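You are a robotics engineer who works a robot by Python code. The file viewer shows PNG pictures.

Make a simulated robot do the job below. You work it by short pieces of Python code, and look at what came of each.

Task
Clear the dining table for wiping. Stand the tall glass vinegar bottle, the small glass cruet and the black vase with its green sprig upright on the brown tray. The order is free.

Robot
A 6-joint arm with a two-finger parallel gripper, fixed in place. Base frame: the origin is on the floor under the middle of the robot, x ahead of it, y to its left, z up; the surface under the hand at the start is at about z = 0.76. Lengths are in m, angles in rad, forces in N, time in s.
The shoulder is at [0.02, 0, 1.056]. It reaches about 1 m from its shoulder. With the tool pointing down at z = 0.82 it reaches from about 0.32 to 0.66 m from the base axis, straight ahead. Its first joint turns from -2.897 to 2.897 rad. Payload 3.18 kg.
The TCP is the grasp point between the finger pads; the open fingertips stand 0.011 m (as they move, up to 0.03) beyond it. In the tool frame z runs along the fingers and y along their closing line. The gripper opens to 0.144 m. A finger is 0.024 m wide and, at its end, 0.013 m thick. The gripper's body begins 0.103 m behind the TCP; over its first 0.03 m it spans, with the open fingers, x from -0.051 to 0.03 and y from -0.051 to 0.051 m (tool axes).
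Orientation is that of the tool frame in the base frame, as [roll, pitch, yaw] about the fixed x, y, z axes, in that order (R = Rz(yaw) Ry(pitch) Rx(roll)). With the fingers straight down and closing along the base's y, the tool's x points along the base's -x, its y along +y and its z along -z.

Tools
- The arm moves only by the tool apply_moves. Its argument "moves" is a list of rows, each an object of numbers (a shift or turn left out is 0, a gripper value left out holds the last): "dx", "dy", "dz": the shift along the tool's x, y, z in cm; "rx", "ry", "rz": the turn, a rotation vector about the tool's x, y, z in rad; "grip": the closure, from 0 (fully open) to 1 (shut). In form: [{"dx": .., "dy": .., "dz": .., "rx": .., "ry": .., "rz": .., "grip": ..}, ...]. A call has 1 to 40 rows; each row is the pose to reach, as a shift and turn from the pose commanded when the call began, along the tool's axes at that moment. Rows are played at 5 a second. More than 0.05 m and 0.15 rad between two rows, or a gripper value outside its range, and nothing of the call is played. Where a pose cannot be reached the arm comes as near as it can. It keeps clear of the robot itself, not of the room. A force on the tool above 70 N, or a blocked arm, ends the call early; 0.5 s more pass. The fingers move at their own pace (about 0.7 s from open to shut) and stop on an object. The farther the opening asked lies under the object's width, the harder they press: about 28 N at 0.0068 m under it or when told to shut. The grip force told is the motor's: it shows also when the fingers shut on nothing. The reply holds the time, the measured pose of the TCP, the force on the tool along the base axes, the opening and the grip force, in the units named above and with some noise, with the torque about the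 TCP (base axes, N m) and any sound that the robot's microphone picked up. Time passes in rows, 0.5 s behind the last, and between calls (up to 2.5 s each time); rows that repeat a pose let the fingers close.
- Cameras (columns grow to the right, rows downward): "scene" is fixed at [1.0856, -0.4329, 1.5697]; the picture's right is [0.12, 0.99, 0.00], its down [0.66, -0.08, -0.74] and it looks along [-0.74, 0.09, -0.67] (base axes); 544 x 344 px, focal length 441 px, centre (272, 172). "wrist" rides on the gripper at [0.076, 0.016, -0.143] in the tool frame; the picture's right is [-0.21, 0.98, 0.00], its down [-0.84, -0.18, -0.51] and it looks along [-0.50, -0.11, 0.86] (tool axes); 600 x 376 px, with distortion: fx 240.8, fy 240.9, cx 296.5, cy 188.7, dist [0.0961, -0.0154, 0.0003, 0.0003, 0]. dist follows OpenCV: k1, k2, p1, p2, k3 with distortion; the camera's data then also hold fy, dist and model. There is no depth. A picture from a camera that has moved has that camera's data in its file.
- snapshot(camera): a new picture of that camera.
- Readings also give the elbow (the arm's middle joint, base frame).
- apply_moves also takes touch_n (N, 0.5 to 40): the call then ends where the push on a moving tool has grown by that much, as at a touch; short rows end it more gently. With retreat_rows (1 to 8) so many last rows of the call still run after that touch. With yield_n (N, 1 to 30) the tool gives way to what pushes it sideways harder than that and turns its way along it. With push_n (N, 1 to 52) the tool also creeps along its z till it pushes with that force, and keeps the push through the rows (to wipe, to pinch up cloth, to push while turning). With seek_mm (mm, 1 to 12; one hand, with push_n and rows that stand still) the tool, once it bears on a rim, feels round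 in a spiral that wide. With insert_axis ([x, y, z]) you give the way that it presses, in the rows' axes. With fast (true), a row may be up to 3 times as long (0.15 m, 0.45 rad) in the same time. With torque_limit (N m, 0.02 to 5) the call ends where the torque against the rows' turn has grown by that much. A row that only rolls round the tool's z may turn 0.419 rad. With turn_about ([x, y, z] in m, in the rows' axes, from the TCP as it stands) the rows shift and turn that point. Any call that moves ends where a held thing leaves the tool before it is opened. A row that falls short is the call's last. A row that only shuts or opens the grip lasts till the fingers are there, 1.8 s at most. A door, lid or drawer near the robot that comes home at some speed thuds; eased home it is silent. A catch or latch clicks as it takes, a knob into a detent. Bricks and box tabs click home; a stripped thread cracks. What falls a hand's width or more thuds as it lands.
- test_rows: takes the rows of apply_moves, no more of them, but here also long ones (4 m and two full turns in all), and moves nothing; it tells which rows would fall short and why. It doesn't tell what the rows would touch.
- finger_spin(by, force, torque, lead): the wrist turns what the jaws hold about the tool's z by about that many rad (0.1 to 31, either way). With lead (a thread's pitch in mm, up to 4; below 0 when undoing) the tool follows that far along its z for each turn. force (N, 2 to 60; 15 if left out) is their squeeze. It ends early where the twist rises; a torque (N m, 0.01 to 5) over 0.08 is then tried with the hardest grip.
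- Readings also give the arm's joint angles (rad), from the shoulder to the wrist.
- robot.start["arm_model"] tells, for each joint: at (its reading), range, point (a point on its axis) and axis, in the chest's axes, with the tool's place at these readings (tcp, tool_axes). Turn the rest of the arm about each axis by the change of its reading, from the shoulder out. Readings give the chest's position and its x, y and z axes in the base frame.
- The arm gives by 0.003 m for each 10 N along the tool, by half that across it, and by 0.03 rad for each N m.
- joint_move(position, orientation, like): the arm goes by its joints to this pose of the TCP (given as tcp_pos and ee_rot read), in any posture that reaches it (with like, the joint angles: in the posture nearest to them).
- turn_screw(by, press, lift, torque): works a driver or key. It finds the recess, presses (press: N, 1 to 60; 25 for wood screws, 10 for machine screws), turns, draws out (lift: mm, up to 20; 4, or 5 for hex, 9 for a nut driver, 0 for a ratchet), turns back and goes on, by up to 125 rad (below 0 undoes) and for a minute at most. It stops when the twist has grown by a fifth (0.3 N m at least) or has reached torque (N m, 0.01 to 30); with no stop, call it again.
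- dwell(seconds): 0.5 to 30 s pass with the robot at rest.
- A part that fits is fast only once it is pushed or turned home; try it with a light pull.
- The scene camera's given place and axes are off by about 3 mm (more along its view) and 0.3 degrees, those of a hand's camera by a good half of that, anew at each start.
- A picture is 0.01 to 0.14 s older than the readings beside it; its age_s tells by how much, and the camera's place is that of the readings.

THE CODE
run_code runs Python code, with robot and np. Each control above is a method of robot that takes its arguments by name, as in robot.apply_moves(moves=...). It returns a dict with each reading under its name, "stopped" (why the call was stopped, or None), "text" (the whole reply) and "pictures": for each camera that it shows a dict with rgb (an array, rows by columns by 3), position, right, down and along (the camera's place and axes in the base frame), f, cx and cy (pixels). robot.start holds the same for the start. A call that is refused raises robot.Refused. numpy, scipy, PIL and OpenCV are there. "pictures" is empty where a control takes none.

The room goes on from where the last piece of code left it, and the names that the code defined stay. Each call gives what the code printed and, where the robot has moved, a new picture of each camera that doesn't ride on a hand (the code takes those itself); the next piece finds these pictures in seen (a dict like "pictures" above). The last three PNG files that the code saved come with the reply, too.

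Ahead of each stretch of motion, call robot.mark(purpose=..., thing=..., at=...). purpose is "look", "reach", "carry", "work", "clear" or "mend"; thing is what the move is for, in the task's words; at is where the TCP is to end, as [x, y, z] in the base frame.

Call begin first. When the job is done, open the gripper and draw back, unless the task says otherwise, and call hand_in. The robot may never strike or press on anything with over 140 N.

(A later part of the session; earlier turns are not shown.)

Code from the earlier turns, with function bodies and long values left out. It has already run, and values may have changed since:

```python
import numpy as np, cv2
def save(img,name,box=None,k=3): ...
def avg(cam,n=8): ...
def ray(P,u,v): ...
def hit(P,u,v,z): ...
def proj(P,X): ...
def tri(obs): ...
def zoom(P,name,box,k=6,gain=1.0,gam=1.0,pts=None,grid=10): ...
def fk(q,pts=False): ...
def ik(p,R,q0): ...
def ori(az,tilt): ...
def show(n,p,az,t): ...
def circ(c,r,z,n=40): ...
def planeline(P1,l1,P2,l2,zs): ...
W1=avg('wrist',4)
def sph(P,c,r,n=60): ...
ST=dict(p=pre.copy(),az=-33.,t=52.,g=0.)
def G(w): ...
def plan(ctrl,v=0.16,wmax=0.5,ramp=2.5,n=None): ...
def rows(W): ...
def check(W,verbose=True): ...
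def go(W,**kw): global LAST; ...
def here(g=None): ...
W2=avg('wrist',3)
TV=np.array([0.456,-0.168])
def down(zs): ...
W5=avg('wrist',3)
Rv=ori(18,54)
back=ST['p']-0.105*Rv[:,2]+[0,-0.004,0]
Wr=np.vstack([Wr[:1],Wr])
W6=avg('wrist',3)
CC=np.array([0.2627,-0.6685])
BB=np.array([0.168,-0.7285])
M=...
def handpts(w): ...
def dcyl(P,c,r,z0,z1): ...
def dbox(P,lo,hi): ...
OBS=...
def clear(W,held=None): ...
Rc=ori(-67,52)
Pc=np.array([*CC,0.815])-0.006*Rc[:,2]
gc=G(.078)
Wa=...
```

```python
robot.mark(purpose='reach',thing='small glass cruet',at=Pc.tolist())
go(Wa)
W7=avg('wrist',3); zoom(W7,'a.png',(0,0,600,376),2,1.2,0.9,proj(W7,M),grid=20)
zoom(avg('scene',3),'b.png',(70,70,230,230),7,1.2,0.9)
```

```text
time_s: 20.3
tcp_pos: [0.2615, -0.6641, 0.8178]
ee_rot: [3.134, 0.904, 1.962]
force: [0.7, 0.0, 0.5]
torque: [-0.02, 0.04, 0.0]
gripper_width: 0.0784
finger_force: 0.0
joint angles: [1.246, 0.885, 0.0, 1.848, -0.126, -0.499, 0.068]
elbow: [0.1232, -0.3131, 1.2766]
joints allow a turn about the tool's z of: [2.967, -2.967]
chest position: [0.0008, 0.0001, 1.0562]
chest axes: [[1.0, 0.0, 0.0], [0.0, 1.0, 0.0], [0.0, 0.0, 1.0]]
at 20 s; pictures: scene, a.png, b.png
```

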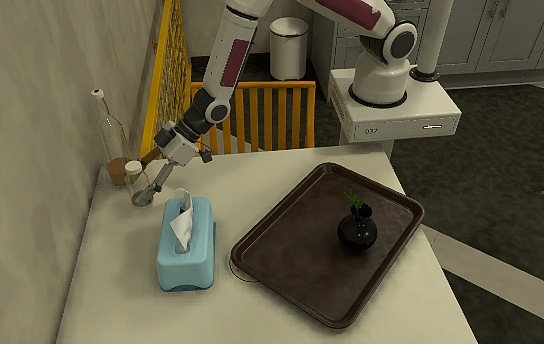

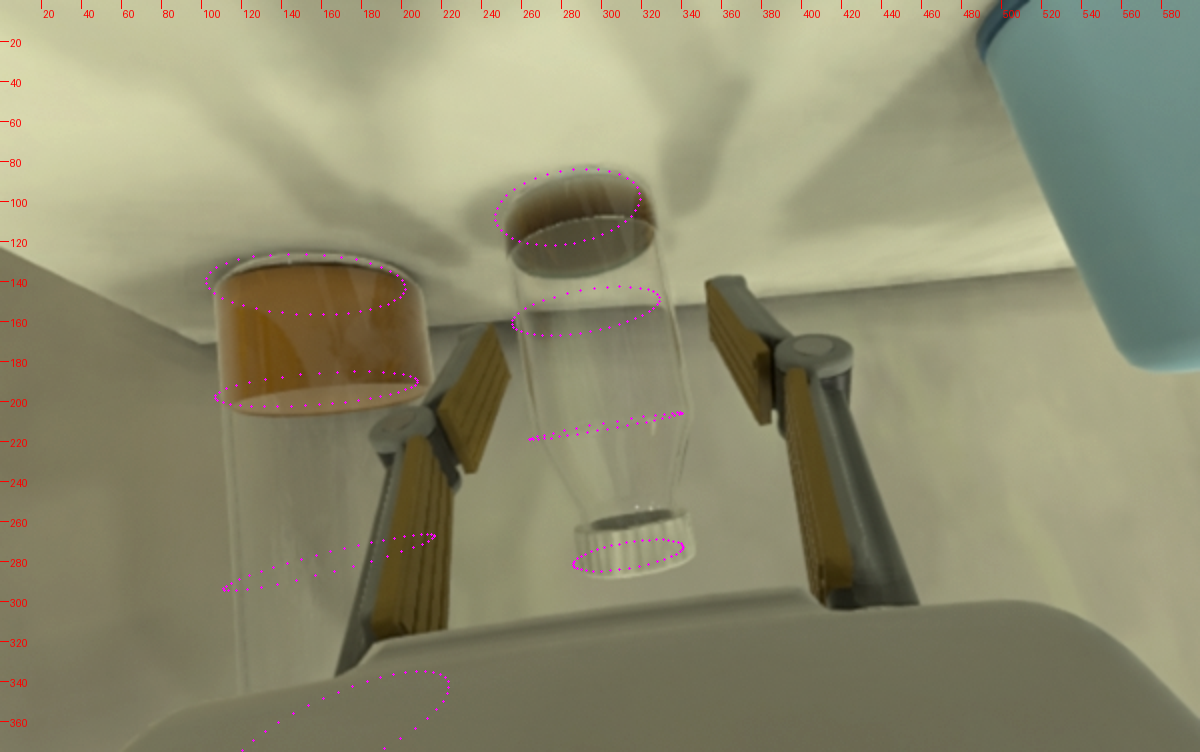

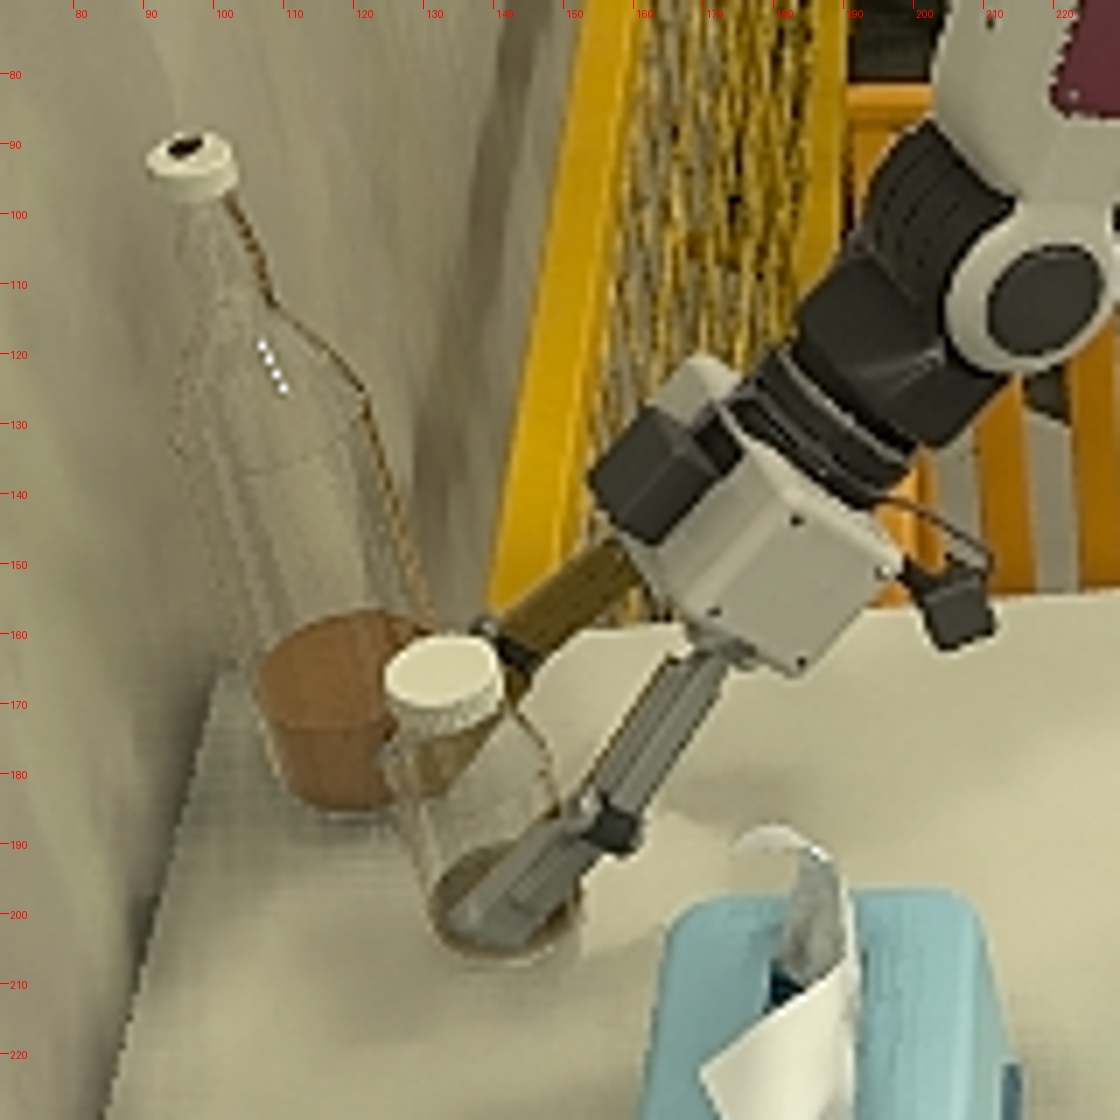

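```python
go(np.array([here(G(.038)),here(G(.038))]))
W8=avg('wrist',3); zoom(W8,'a.png',(140,60,480,330),3,1.2,0.9,proj(W8,M),grid=20)
g=ST['g']; TC=np.array([0.560,-0.270])
def heldcyl(r,zb,zt,off=0.006):
    def f(w):
        c=w[:3]+off*ori(w[3],w[4])[:,2]; return np.vstack([circ(c,r,w[2]+dz,16) for dz in np.linspace(zb,zt,7)])
    return f
hc=heldcyl(.027,0.76-Pc[2],0.882-Pc[2])
Wc=plan([[0.26,-0.66,0.875,-67,52,g],[0.255,-0.56,0.89,-55,52,g],[0.29,-0.39,0.89,-15,52,g],[0.46,-0.32,0.885,18,52,g],[*TC,0.88,20,52,g],[*TC,0.835,20,52,g]],v=0.18,wmax=0.55,ramp=3)
check(Wc); clear(Wc,hc)
```

```text
time_s: 21.3
tcp_pos: [0.2615, -0.6641, 0.8177]
ee_rot: [3.134, 0.904, 1.962]
force: [0.5, 0.3, 0.1]
mean force: [0.07, 0.07, 0.33]
torque: [0.02, 0.0, 0.0]
gripper_width: 0.0528
finger_force: 27.9
joint angles: [1.246, 0.885, 0.0, 1.848, -0.126, -0.499, 0.068]
elbow: [0.1232, -0.3131, 1.2766]
joints allow a turn about the tool's z of: [2.967, -2.967]
chest position: [0.0008, 0.0001, 1.0562]
chest axes: [[1.0, 0.0, 0.0], [0.0, 1.0, 0.0], [0.0, 0.0, 1.0]]
[  0.261  -0.663   0.825 -66.974  52.      0.736] [ 1.25  0.87  1.86 -0.13 -0.49  0.07]
[  0.26   -0.659   0.843 -66.529  52.      0.736] [ 1.25  0.82  1.88 -0.15 -0.47  0.08]
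[  0.26   -0.639   0.866 -64.199  52.      0.736] [ 1.25  0.75  1.95 -0.23 -0.47  0.12]
[  0.26   -0.605   0.88  -59.396  52.      0.736] [ 1.27  0.68  2.06 -0.37 -0.52  0.18]
[  0.261  -0.569   0.885 -53.486  52.      0.736] [ 1.29  0.63  2.15 -0.52 -0.58  0.22]
[  0.264  -0.534   0.888 -47.022  52.      0.736] [ 1.31  0.6   2.23 -0.67 -0.64  0.25]
[  0.27   -0.503   0.889 -40.549  52.      0.736] [ 1.33  0.58  2.28 -0.8  -0.69  0.26]
[  0.277  -0.474   0.889 -34.077  52.      0.736] [ 1.34  0.56  2.32 -0.93 -0.73  0.27]
[  0.287  -0.448   0.89  -27.604  52.      0.736] [ 1.34  0.56  2.34 -1.05 -0.76  0.27]
[  0.3    -0.424   0.889 -21.131  52.      0.736] [ 1.33  0.55  2.34 -1.15 -0.79  0.29]
[  0.317  -0.402   0.889 -14.659  52.      0.736] [ 1.31  0.56  2.33 -1.25 -0.8   0.3 ]
[ 0.339 -0.382  0.888 -8.186 52.     0.736] [ 1.26  0.57  2.31 -1.34 -0.82  0.33]
[ 0.366 -0.364  0.888 -1.714 52.     0.736] [ 1.21  0.58  2.27 -1.42 -0.83  0.37]
[ 0.398 -0.346  0.887  4.549 52.     0.736] [ 1.14  0.61  2.21 -1.49 -0.83  0.42]
[ 0.431 -0.331  0.886  9.796 52.     0.736] [ 1.06  0.63  2.14 -1.54 -0.84  0.47]
[ 0.465 -0.315  0.884 13.891 52.     0.736] [ 0.99  0.66  2.08 -1.57 -0.84  0.52]
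[ 0.498 -0.3    0.882 16.856 52.     0.736] [ 0.91  0.69  2.02 -1.58 -0.83  0.56]
[ 0.531 -0.284  0.875 18.888 52.     0.736] [ 0.84  0.73  1.96 -1.56 -0.81  0.59]
[ 0.554 -0.273  0.858 19.829 52.     0.736] [ 0.8   0.78  1.92 -1.53 -0.8   0.57]
[ 0.56  -0.27   0.841 19.993 52.     0.736] [ 0.78  0.82  1.91 -1.49 -0.8   0.54]
[ 0.56  -0.27   0.835 20.    52.     0.736] [ 0.78  0.83  1.91 -1.48 -0.8   0.52]
rows 21 min margin 0.22 max |q6| near 0: 0.47 max dq 0.15
vase hand 0.033 @20  held 0.066 @16
cruet hand -0.010 @2  held -0.025 @2
bottle hand 0.041 @0  held 0.051 @0
box hand 0.050 @7  held 0.043 @8
wall hand 0.097 @0  held 0.105 @0
low hand 0.039 @0  held 0.006 @0
ped hand 0.183 @10  held 0.305 @11
at 21 s; pictures: scene, a.png
```

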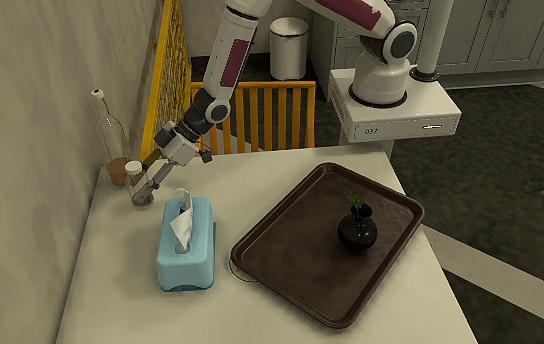

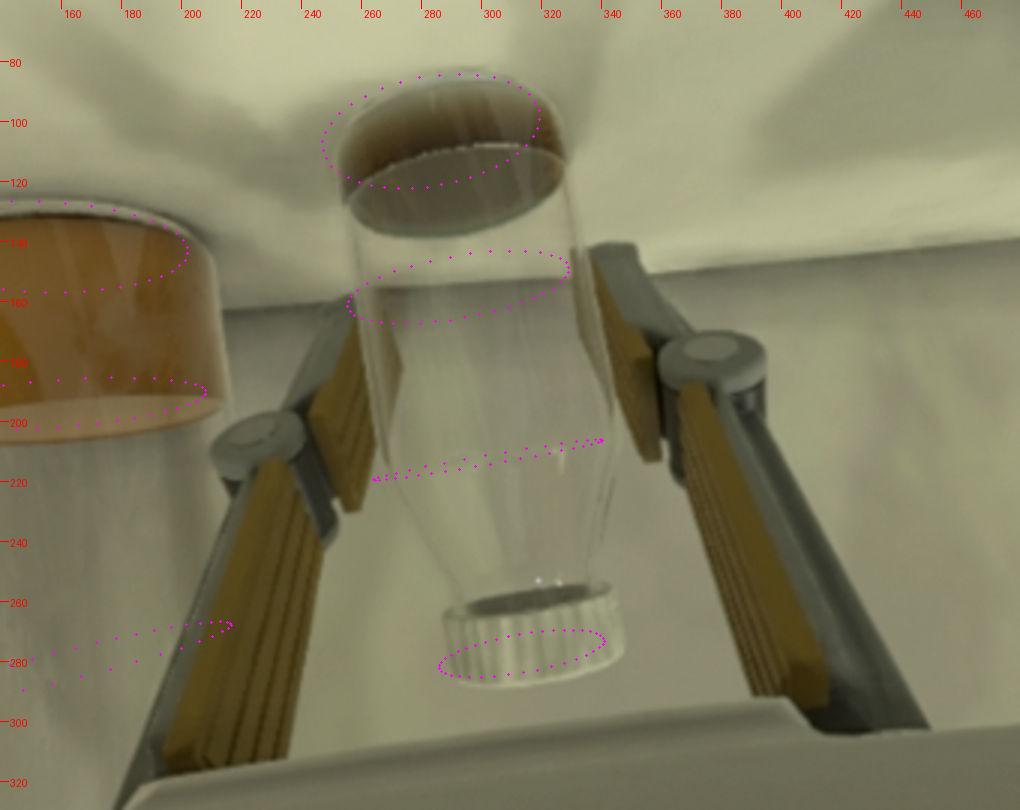

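```python
robot.mark(purpose='carry',thing='small glass cruet',at=[*TC,0.823])
go(Wc)
W9=avg('wrist',3); zoom(W9,'a.png',(140,60,480,330),3,1.2,0.9,None,grid=20)
zoom(avg('scene',3),'b.png',(220,100,440,340),5,1.3,0.7)
```

```text
time_s: 26.0
tcp_pos: [0.5602, -0.2696, 0.8338]
ee_rot: [3.139, 0.904, -2.792]
force: [0.0, 0.2, -1.6]
torque: [0.01, 0.03, 0.02]
gripper_width: 0.0528
finger_force: 27.8
joint angles: [0.782, 0.834, 0.0, 1.901, -1.485, -0.798, 0.525]
elbow: [0.2425, -0.2229, 1.2958]
joints allow a turn about the tool's z of: [2.443, -3.491]
chest position: [0.0008, 0.0001, 1.0562]
chest axes: [[1.0, 0.0, 0.0], [0.0, 1.0, 0.0], [0.0, 0.0, 1.0]]
at 26 s; pictures: scene, a.png, b.png
```

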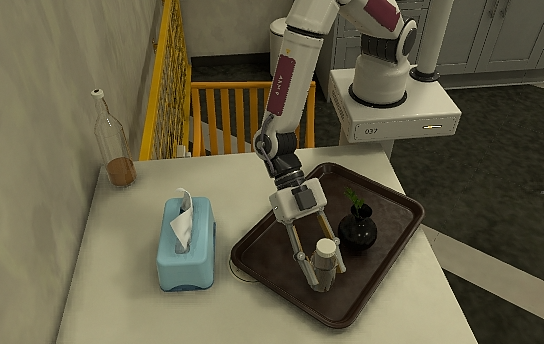

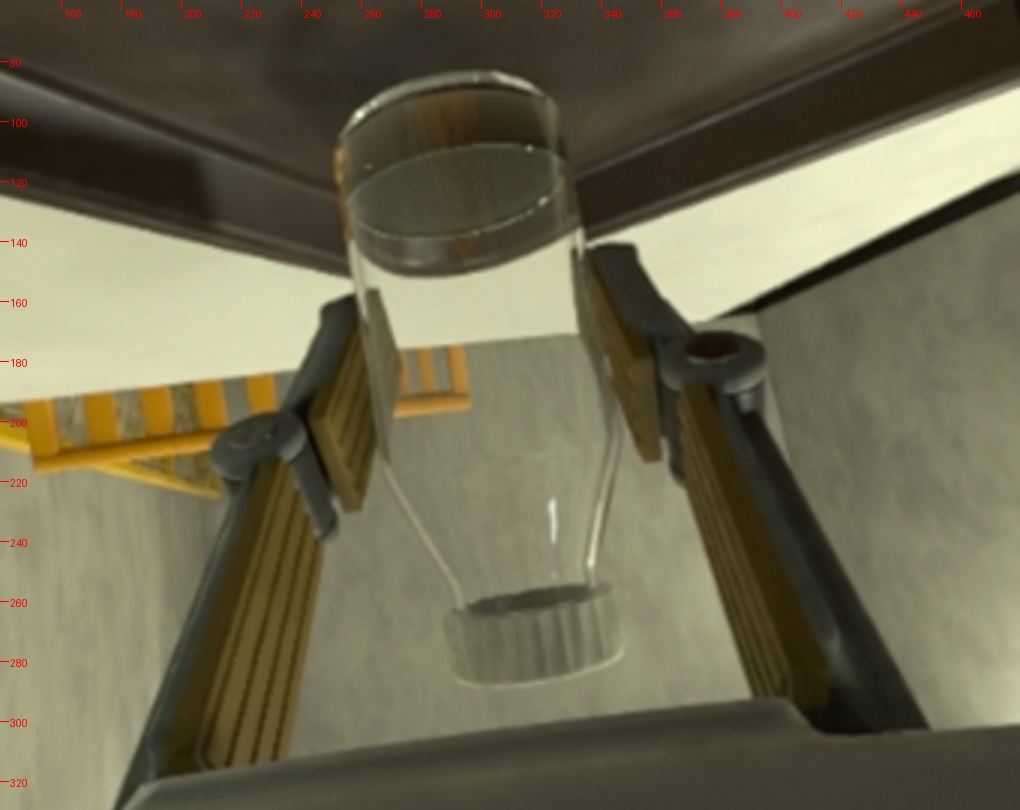

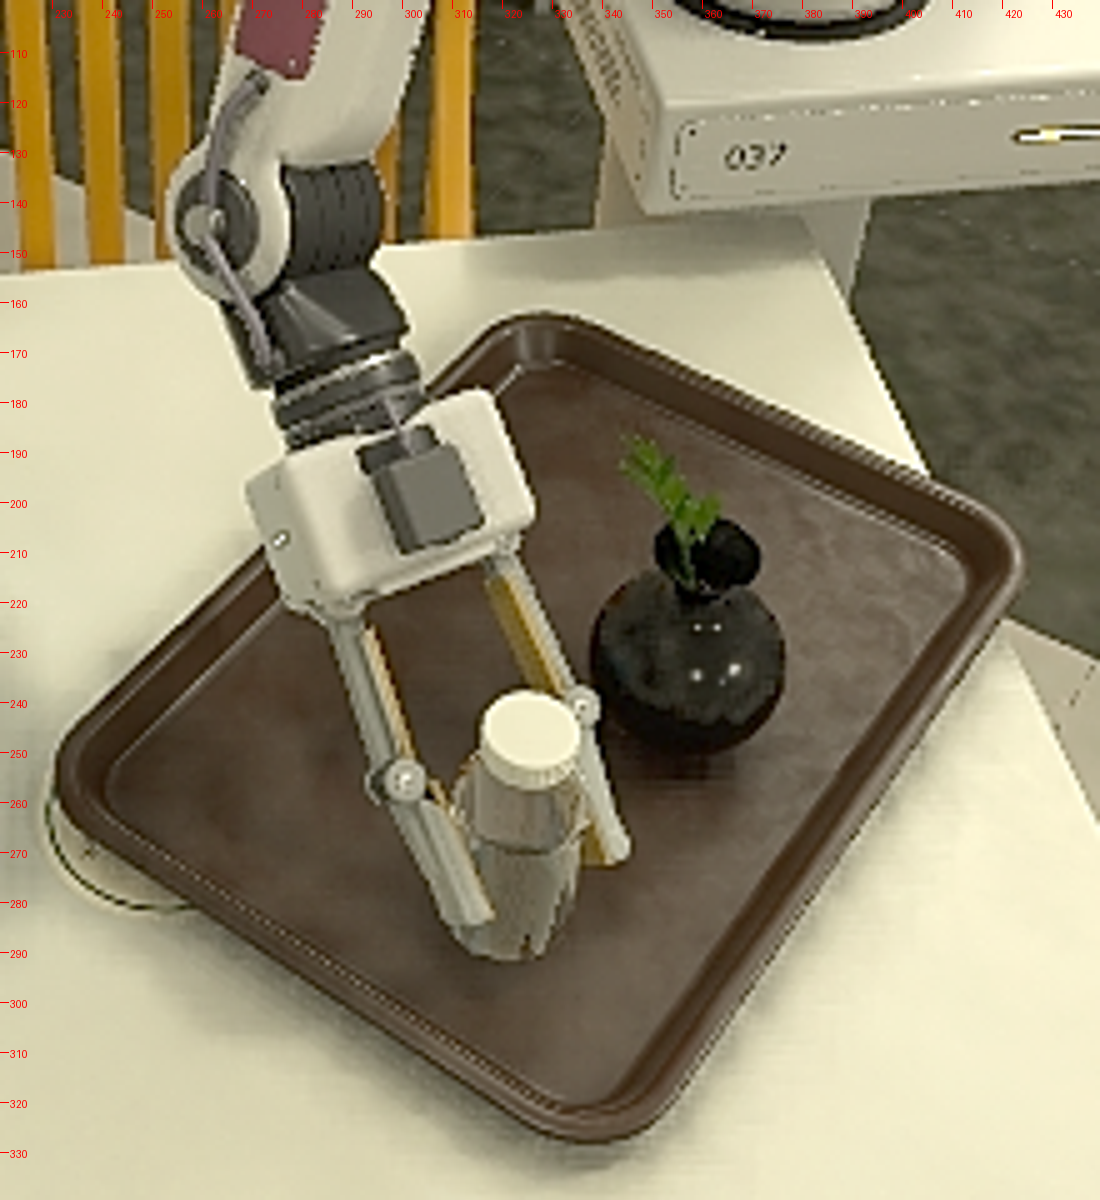

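```python
r=go(down(np.r_[0.831,0.828,np.arange(0.8265,0.8165,-0.0015)]),touch_n=2.5)
W10=avg('wrist',3); zoom(W10,'a.png',(140,60,480,330),3,1.3,0.8,None,grid=20)
```

```text
time_s: 28.3
tcp_pos: [0.5595, -0.27, 0.8209]
ee_rot: [3.139, 0.906, -2.795]
force: [-0.5, -0.2, 0.2]
torque: [0.02, -0.01, 0.04]
gripper_width: 0.0528
finger_force: 27.6
joint angles: [0.784, 0.862, 0.0, 1.895, -1.463, -0.799, 0.496]
elbow: [0.2476, -0.2279, 1.2827]
joints allow a turn about the tool's z of: [2.443, -3.491]
chest position: [0.0008, 0.0001, 1.0562]
chest axes: [[1.0, 0.0, 0.0], [0.0, 1.0, 0.0], [0.0, 0.0, 1.0]]
stopped in row 9: the force on the tool changed by as much as was asked; the commanded pose now lies on the row's line, as far along as the tool got
STOPPED stopped in row 9: the force on the tool changed by as much as was asked; the commanded pose now lies on the row's line, as far along as the tool got
at 28 s; pictures: scene, a.png
```

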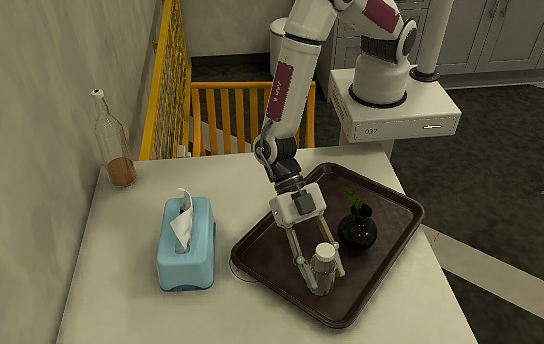

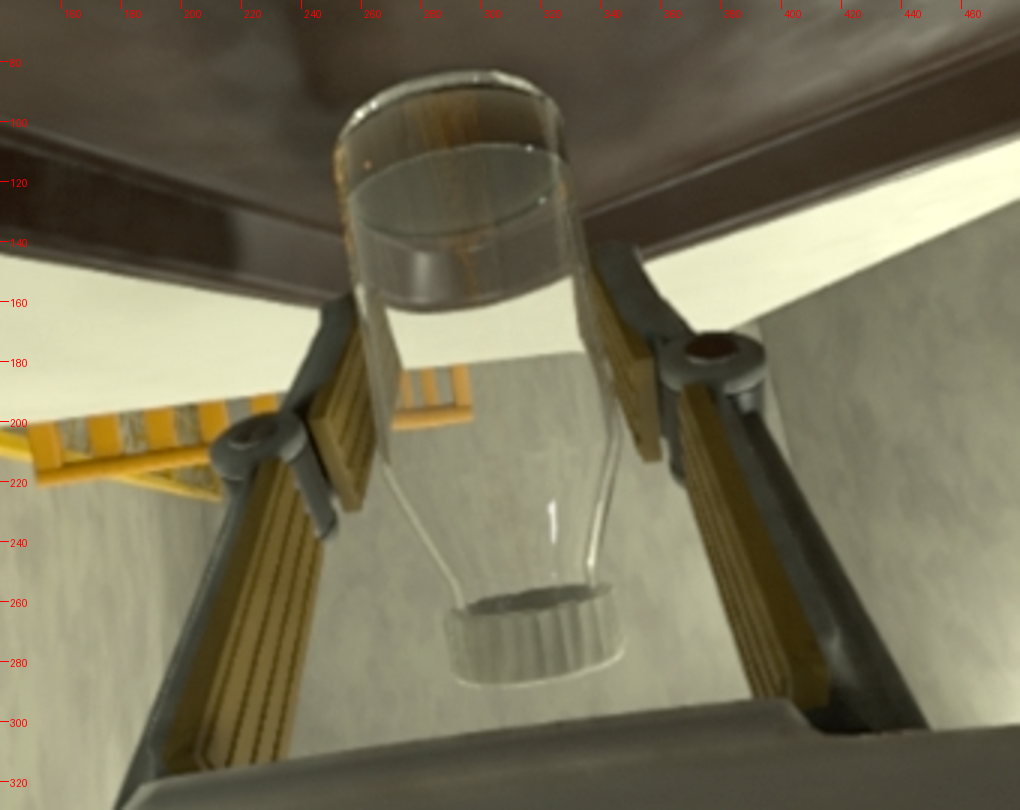

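```python
ST['p']=np.array([*TC,0.821])
Rc=ori(20,52); back=ST['p']-0.095*Rc[:,2]+[0,-0.003,0]
Wr=np.vstack([here(),here(),plan([[*back,19,52,0]],v=0.14)]); Wr[:,5]=G(.08)
CC=np.array([*TC])+0.006*Rc[:2,2]
check(Wr,False); clear(Wr)
assert min(OBS['vase'](handpts(w)) for w in Wr)>0.015
robot.mark(purpose='clear',thing='small glass cruet',at=back.tolist())
go(Wr)
W11=avg('wrist',3); zoom(W11,'a.png',(0,0,600,376),2,1.3,0.8,proj(W11,circ(CC,.018,.885)),grid=20)
S2=avg('scene',4)
zoom(S2,'b.png',(220,100,440,340),5,1.3,0.7)
M=np.vstack([circ(BB,.035,z) for z in (.762,.805,.925)]+[circ(BB,.014,1.03)])
zoom(S2,'c.png',(75,80,155,200),9,1.2,1.0,proj(S2,M))
```

```text
rows 7 min margin 0.55 max |q6| near 0: 0.80 max dq 0.06
vase hand 0.021 @3
cruet hand 0.012 @3
bottle hand 0.329 @6
box hand 0.108 @6
wall hand 0.398 @6
low hand 0.035 @0
ped hand 0.233 @6
time_s: 30.7
tcp_pos: [0.4907, -0.2998, 0.8797]
ee_rot: [-3.139, 0.908, -2.803]
force: [1.5, -0.2, 0.2]
torque: [0.04, -0.02, 0.0]
gripper_width: 0.0798
finger_force: 0.0
joint angles: [0.934, 0.695, 0.0, 2.016, -1.628, -0.852, 0.555]
elbow: [0.1864, -0.2275, 1.3329]
joints allow a turn about the tool's z of: [2.443, -3.491]
chest position: [0.0008, 0.0001, 1.0562]
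chest axes: [[1.0, 0.0, 0.0], [0.0, 1.0, 0.0], [0.0, 0.0, 1.0]]
at 31 s; pictures: scene, a.png, b.png, c.png
```

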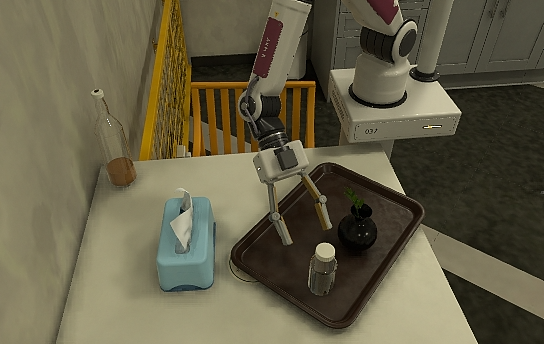

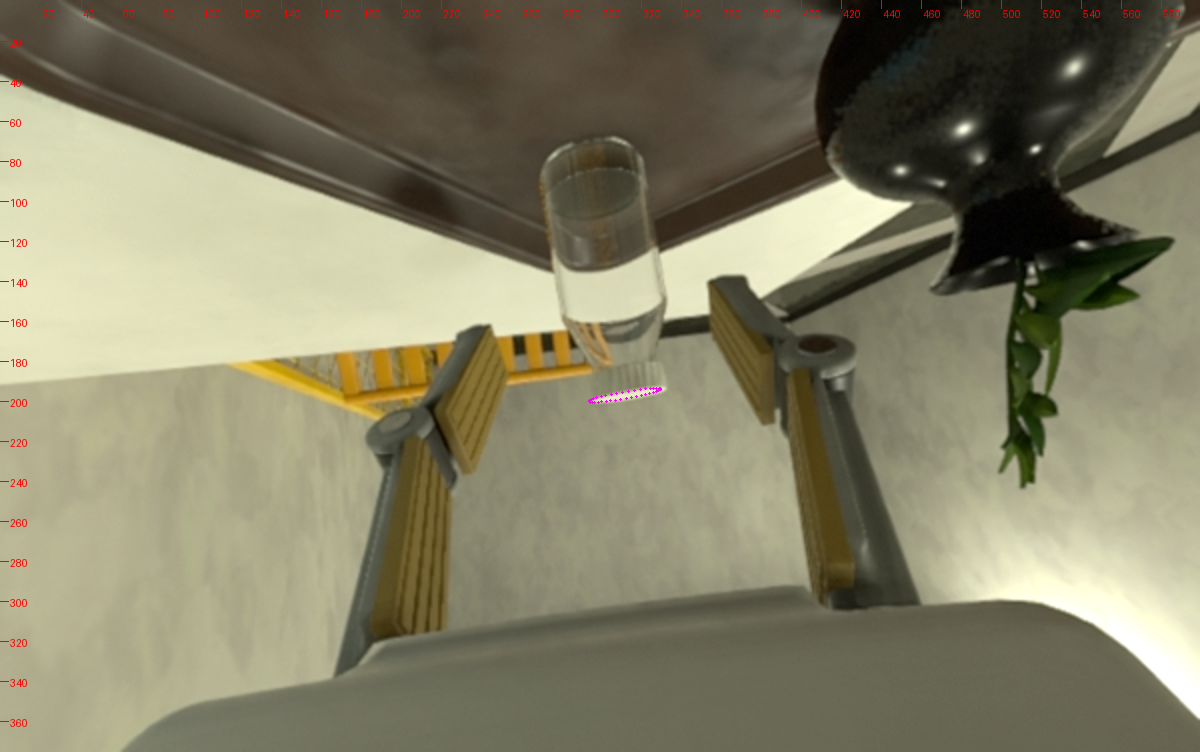

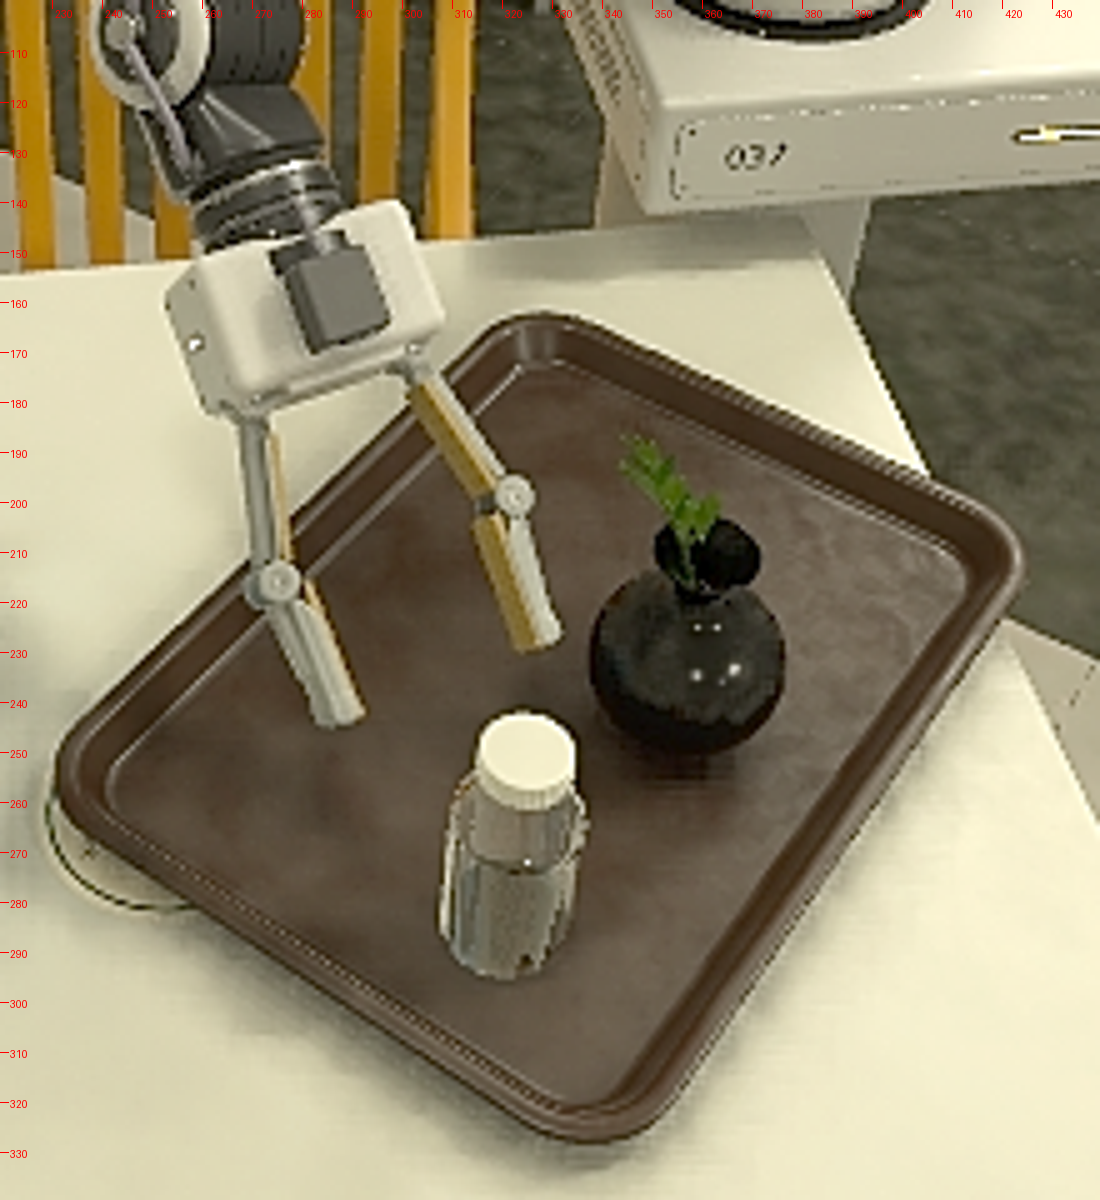

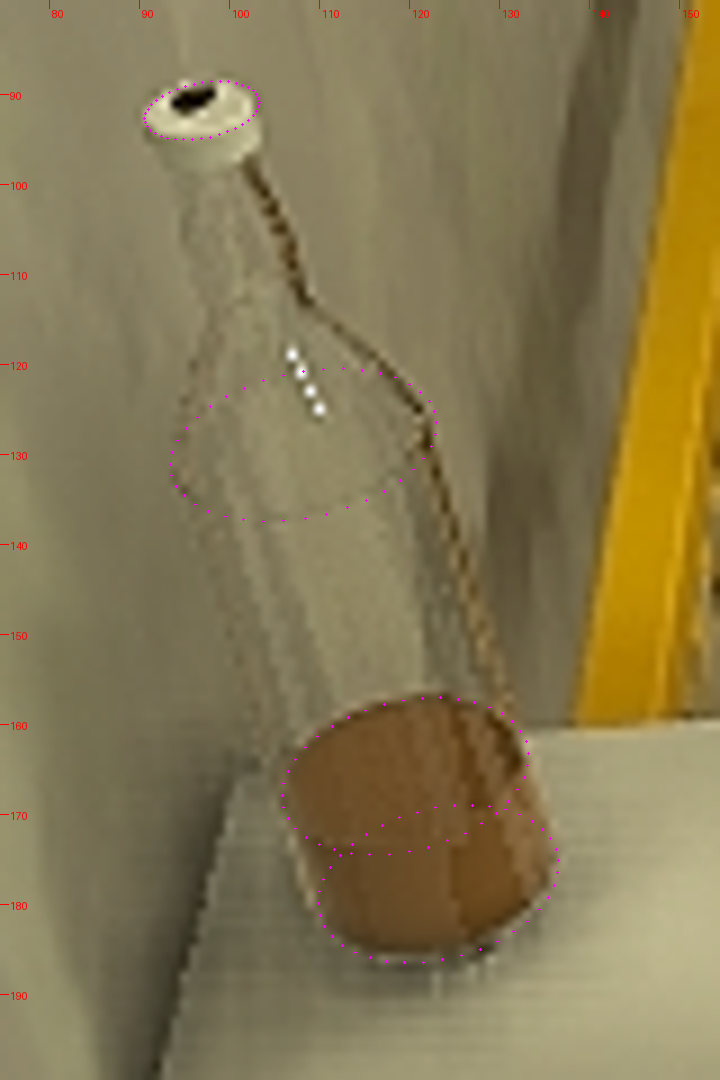

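```python
BB=np.array([0.1688,-0.728])
OBS['bottle']=lambda P:min(dcyl(P,BB,.0355,.76,.94),dcyl(P,BB,.027,.76,.965),dcyl(P,BB,.016,.76,1.035))
Rb=ori(-70,58); Pb=np.array([*BB,0.872])-0.005*Rb[:,2]; gb=G(.098)
Wa=plan([[0.41,-0.335,0.905,14,53,G(.085)],[0.22,-0.46,0.93,-35,57,gb],[*(Pb-0.14*Rb[:,2]),-70,58,gb],[*(Pb-0.07*Rb[:,2]),-70,58,gb],[*Pb,-70,58,gb]],v=0.19,wmax=0.6,ramp=3)
check(Wa); clear(Wa)
M=np.vstack([circ(BB,.035,z) for z in (.762,.805,.87,.925)]+[circ(BB,.014,1.03)])
zoom(W7,'a.png',(70,100,270,376),4,1.2,1.0,proj(W7,M)); zoom(W1,'b.png',(60,100,200,360),4,1.2,1.0,proj(W1,M))
```

```text
[ 0.484 -0.301  0.881 18.622 52.071  0.442] [ 0.95  0.69  2.03 -1.63 -0.86  0.55]
[ 0.468 -0.309  0.886 17.164 52.297  0.435] [ 0.98  0.67  2.05 -1.63 -0.86  0.54]
[ 0.44  -0.324  0.893 13.82  52.711  0.422] [ 1.05  0.64  2.1  -1.62 -0.87  0.51]
[ 0.408 -0.342  0.901  8.619 53.25   0.408] [ 1.13  0.6   2.16 -1.58 -0.87  0.48]
[ 0.376 -0.362  0.907  2.433 53.82   0.394] [ 1.21  0.57  2.22 -1.53 -0.87  0.44]
[ 0.345 -0.382  0.913 -4.389 54.397  0.38 ] [ 1.28  0.54  2.27 -1.46 -0.87  0.41]
[  0.316  -0.402   0.917 -11.271  54.941   0.368] [ 1.35  0.52  2.31 -1.38 -0.86  0.38]
[  0.29   -0.423   0.921 -18.155  55.453   0.356] [ 1.4   0.5   2.34 -1.3  -0.85  0.35]
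[  0.264  -0.443   0.925 -25.042  55.933   0.347] [ 1.44  0.49  2.36 -1.21 -0.84  0.33]
[  0.24   -0.465   0.929 -31.931  56.378   0.338] [ 1.48  0.48  2.37 -1.12 -0.83  0.32]
[  0.217  -0.488   0.932 -38.822  56.781   0.331] [ 1.5   0.47  2.37 -1.01 -0.81  0.3 ]
[  0.196  -0.513   0.935 -45.716  57.137   0.325] [ 1.52  0.47  2.35 -0.9  -0.78  0.29]
[  0.175  -0.541   0.938 -52.613  57.443   0.322] [ 1.52  0.48  2.32 -0.78 -0.74  0.28]
[  0.157  -0.573   0.939 -59.476  57.692   0.32 ] [ 1.51  0.51  2.27 -0.64 -0.69  0.26]
[  0.145  -0.609   0.935 -65.343  57.867   0.319] [ 1.49  0.55  2.19 -0.51 -0.64  0.23]
[  0.144  -0.645   0.923 -68.741  57.964   0.319] [ 1.47  0.62  2.08 -0.42 -0.6   0.2 ]
[  0.151  -0.678   0.905 -69.812  57.995   0.319] [ 1.46  0.71  1.97 -0.38 -0.57  0.2 ]
[  0.16   -0.704   0.888 -69.987  58.      0.319] [ 1.44  0.78  1.87 -0.37 -0.54  0.2 ]
[  0.166  -0.719   0.878 -70.     58.      0.319] [ 1.44  0.82  1.81 -0.37 -0.53  0.21]
[  0.167  -0.724   0.875 -70.     58.      0.319] [ 1.43  0.84  1.79 -0.37 -0.52  0.21]
rows 20 min margin 0.20 max |q6| near 0: 0.52 max dq 0.14
vase hand 0.028 @0
cruet hand 0.045 @0
bottle hand 0.013 @17
box hand 0.056 @5
wall hand 0.029 @19
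low hand 0.092 @19
ped hand 0.196 @7
at 31 s; pictures: a.png, b.png
```

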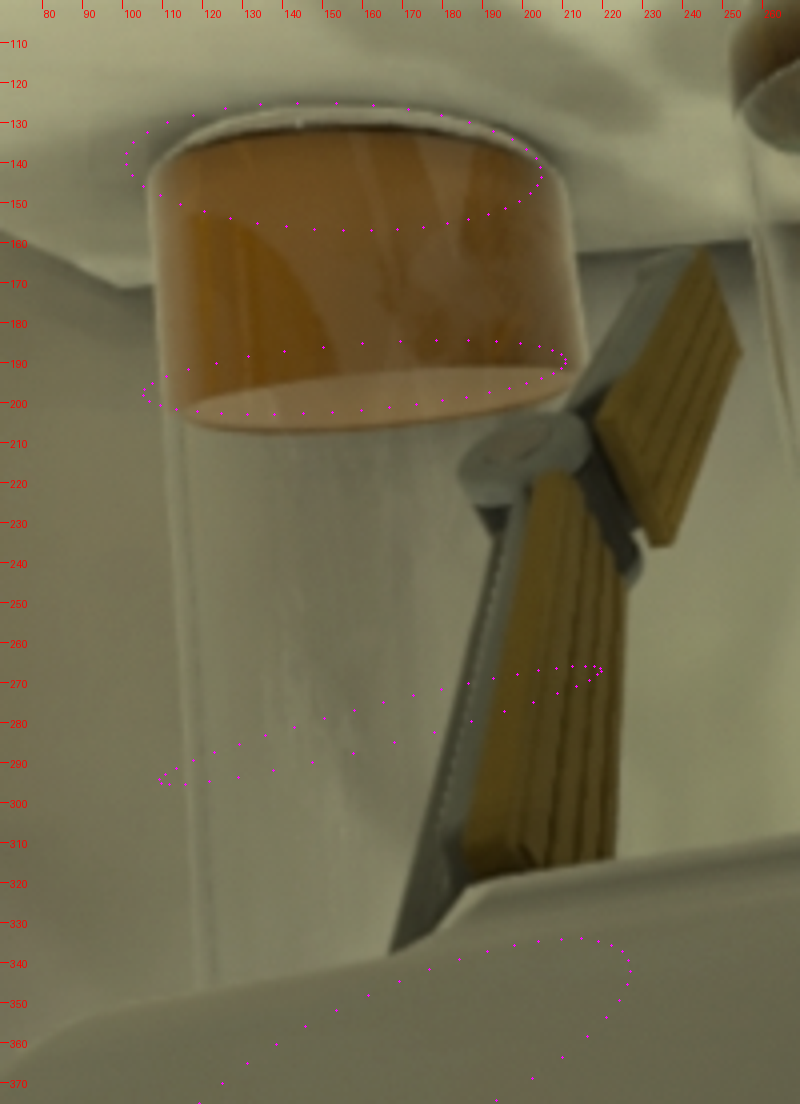

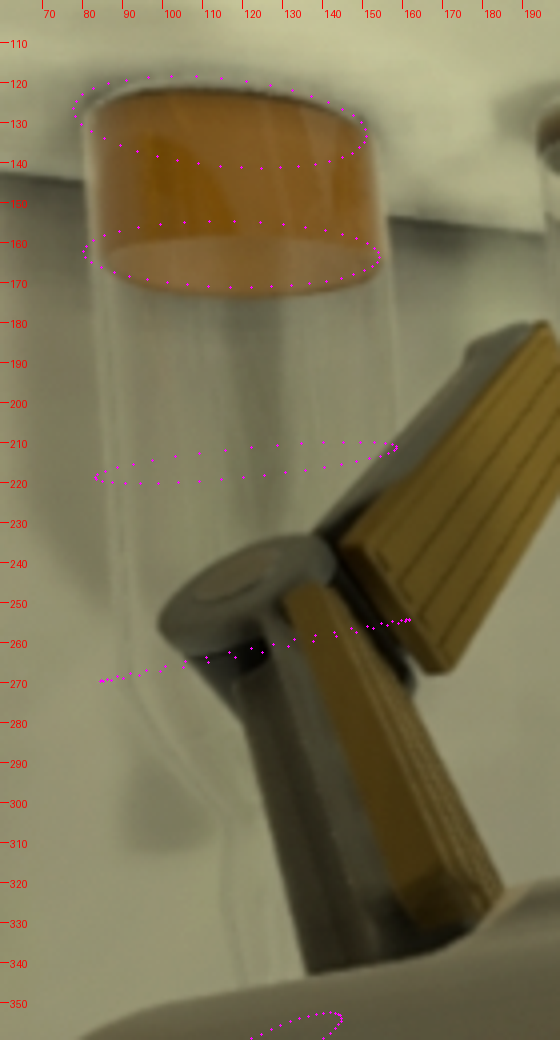

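```python
robot.mark(purpose='reach',thing='tall glass vinegar bottle',at=Pb.tolist())
go(Wa)
W12=avg('wrist',3); zoom(W12,'a.png',(0,0,600,376),2,1.2,0.9,proj(W12,M),grid=20)
zoom(avg('scene',3),'b.png',(70,50,230,210),7,1.2,0.9)
```

```text
time_s: 35.2
tcp_pos: [0.1687, -0.7236, 0.8753]
ee_rot: [3.136, 1.01, 1.915]
force: [-0.2, -0.7, -0.1]
torque: [-0.01, 0.04, -0.03]
gripper_width: 0.0965
finger_force: 0.1
joint angles: [1.435, 0.84, 0.0, 1.787, -0.374, -0.513, 0.218]
elbow: [0.0641, -0.3137, 1.2953]
joints allow a turn about the tool's z of: [2.793, -3.142]
chest position: [0.0008, 0.0001, 1.0562]
chest axes: [[1.0, 0.0, 0.0], [0.0, 1.0, 0.0], [0.0, 0.0, 1.0]]
at 35 s; pictures: scene, a.png, b.png
```

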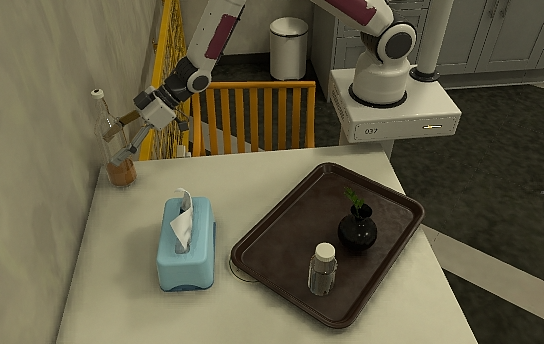

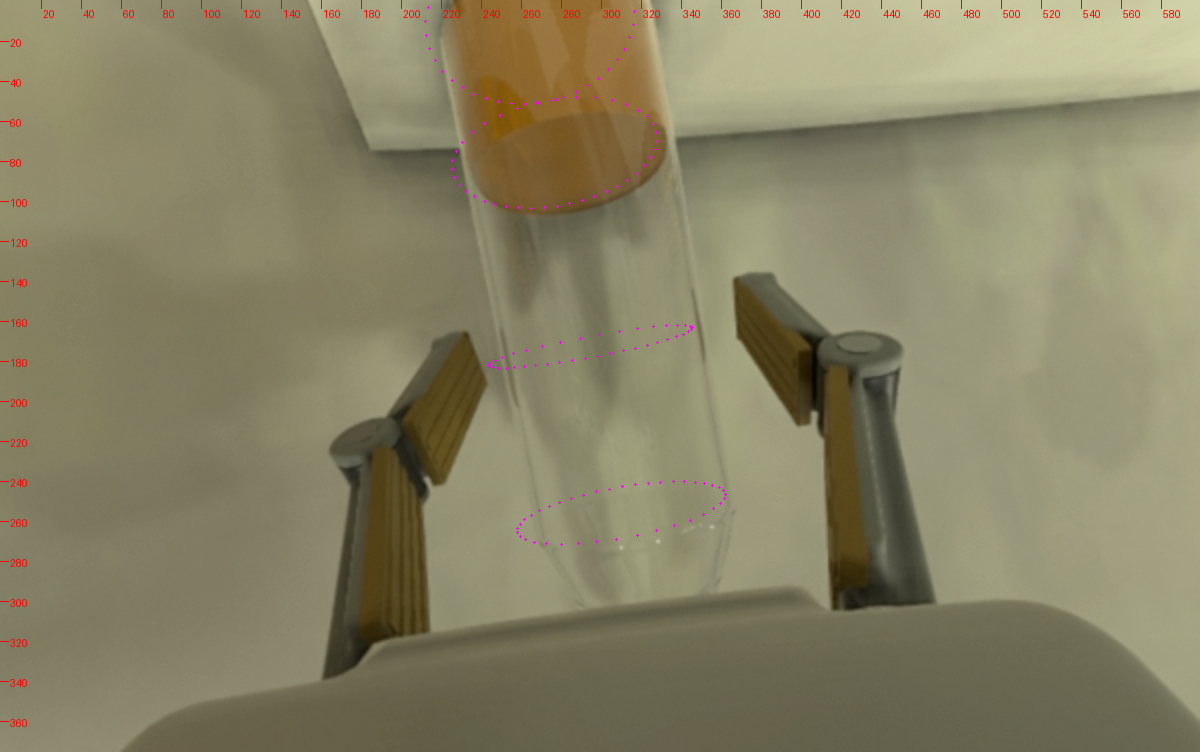

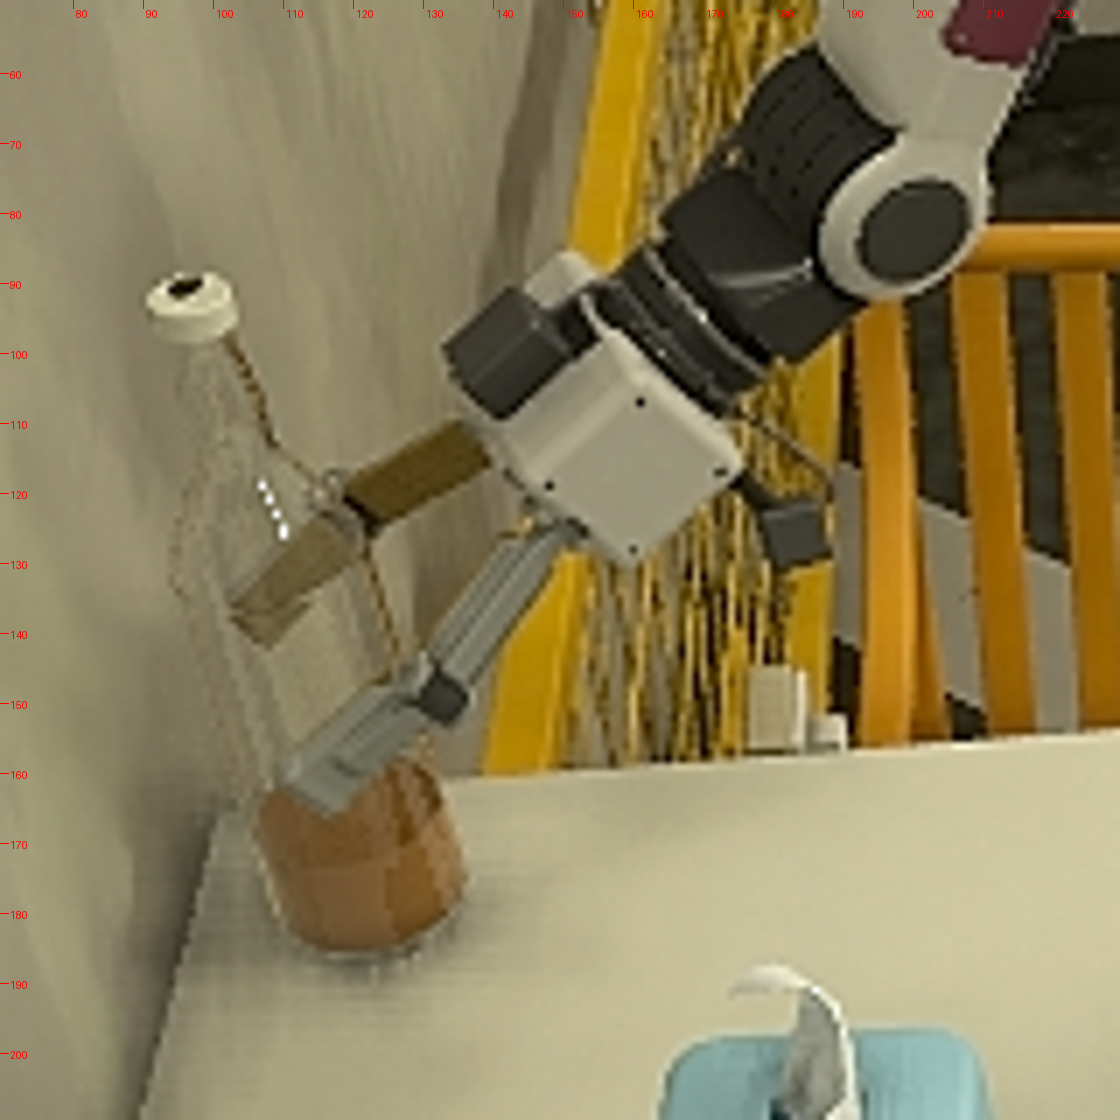

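```python
go(np.array([here(G(.054)),here(G(.054))]))
W13=avg('wrist',3); zoom(W13,'a.png',(140,0,480,330),3,1.2,0.9,proj(W13,M),grid=20)
g=ST['g']; TB=np.array([0.444,-0.317])
hb=heldcyl(.035,0.76-Pb[2],1.03-Pb[2],0.005)
Wc=plan([[0.167,-0.72,0.92,-70,58,g],[0.185,-0.62,0.94,-58,58,g],[0.255,-0.42,0.94,-18,58,g],[0.37,-0.345,0.94,5,58,g],[*TB,0.935,8,58,g],[*TB,0.893,8,58,g]],v=0.16,wmax=0.5,ramp=3)
check(Wc); clear(Wc,hb)
print([round(hb(w)[:,2].min(),3) for w in Wc])
```

```text
time_s: 36.4
tcp_pos: [0.1688, -0.7238, 0.8754]
ee_rot: [3.138, 1.01, 1.917]
force: [0.2, -0.4, 0.5]
mean force: [0.06, -0.23, 0.22]
torque: [0.01, -0.01, -0.02]
gripper_width: 0.0659
finger_force: 27.8
joint angles: [1.435, 0.84, 0.0, 1.785, -0.374, -0.513, 0.216]
elbow: [0.0641, -0.3137, 1.2953]
joints allow a turn about the tool's z of: [2.793, -3.142]
chest position: [0.0008, 0.0001, 1.0562]
chest axes: [[1.0, 0.0, 0.0], [0.0, 1.0, 0.0], [0.0, 0.0, 1.0]]
[  0.167  -0.723   0.88  -69.97   58.      0.625] [ 1.43  0.83  1.79 -0.38 -0.51  0.22]
[  0.168  -0.718   0.895 -69.472  58.      0.625] [ 1.44  0.79  1.81 -0.4  -0.5   0.24]
[  0.171  -0.699   0.914 -67.26   58.      0.625] [ 1.44  0.73  1.88 -0.48 -0.51  0.28]
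[  0.177  -0.67    0.926 -63.312  58.      0.625] [ 1.45  0.67  1.96 -0.59 -0.55  0.33]
[  0.185  -0.639   0.932 -58.743  58.      0.625] [ 1.46  0.62  2.04 -0.69 -0.6   0.35]
[  0.193  -0.608   0.935 -53.748  58.      0.625] [ 1.48  0.58  2.11 -0.79 -0.66  0.37]
[  0.202  -0.577   0.937 -48.377  58.      0.625] [ 1.49  0.55  2.17 -0.9  -0.71  0.38]
[  0.213  -0.547   0.939 -42.718  58.      0.625] [ 1.5   0.53  2.22 -1.01 -0.76  0.39]
[  0.224  -0.517   0.939 -36.925  58.      0.625] [ 1.51  0.51  2.26 -1.11 -0.81  0.39]
[  0.236  -0.488   0.94  -31.13   58.      0.625] [ 1.51  0.5   2.3  -1.2  -0.85  0.39]
[  0.25   -0.461   0.94  -25.336  58.      0.625] [ 1.5   0.49  2.32 -1.28 -0.88  0.38]
[  0.266  -0.435   0.94  -19.541  58.      0.625] [ 1.48  0.48  2.33 -1.36 -0.91  0.38]
[  0.286  -0.411   0.94  -13.747  58.      0.625] [ 1.44  0.48  2.33 -1.42 -0.93  0.39]
[ 0.309 -0.389  0.94  -8.082 58.     0.625] [ 1.39  0.48  2.32 -1.47 -0.94  0.39]
[ 0.336 -0.37   0.94  -3.026 58.     0.625] [ 1.32  0.49  2.31 -1.5  -0.95  0.41]
[ 0.363 -0.354  0.939  1.176 58.     0.625] [ 1.25  0.5   2.28 -1.51 -0.95  0.42]
[ 0.392 -0.339  0.937  4.385 58.     0.625] [ 1.18  0.52  2.25 -1.5  -0.94  0.44]
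[ 0.421 -0.326  0.931  6.704 58.     0.625] [ 1.11  0.55  2.23 -1.47 -0.93  0.44]
[ 0.44  -0.319  0.914  7.804 58.     0.625] [ 1.06  0.6   2.21 -1.42 -0.92  0.4 ]
[ 0.444 -0.317  0.898  7.991 58.     0.625] [ 1.05  0.64  2.2  -1.39 -0.93  0.35]
[ 0.444 -0.317  0.893  8.    58.     0.625] [ 1.05  0.65  2.2  -1.38 -0.93  0.34]
rows 21 min margin 0.23 max |q6| near 0: 0.50 max dq 0.11
vase hand 0.058 @20  held 0.067 @20
cruet hand 0.077 @20  held 0.064 @20
bottle hand -0.021 @2  held -0.024 @2
box hand 0.089 @13  held 0.059 @12
wall hand 0.035 @0  held 0.038 @0
low hand 0.095 @0  held 0.005 @0
ped hand 0.192 @20  held 0.285 @14
[np.float64(0.765), np.float64(0.781), np.float64(0.799), np.float64(0.811), np.float64(0.817), np.float64(0.821), np.float64(0.823), np.float64(0.824), np.float64(0.825), np.float64(0.825), np.float64(0.825), np.float64(0.825), np.float64(0.825), np.float64(0.825), np.float64(0.825), np.float64(0.824), np.float64(0.823), np.float64(0.816), np.float64(0.799), np.float64(0.784), np.float64(0.778)]
at 36 s; pictures: scene, a.png
```

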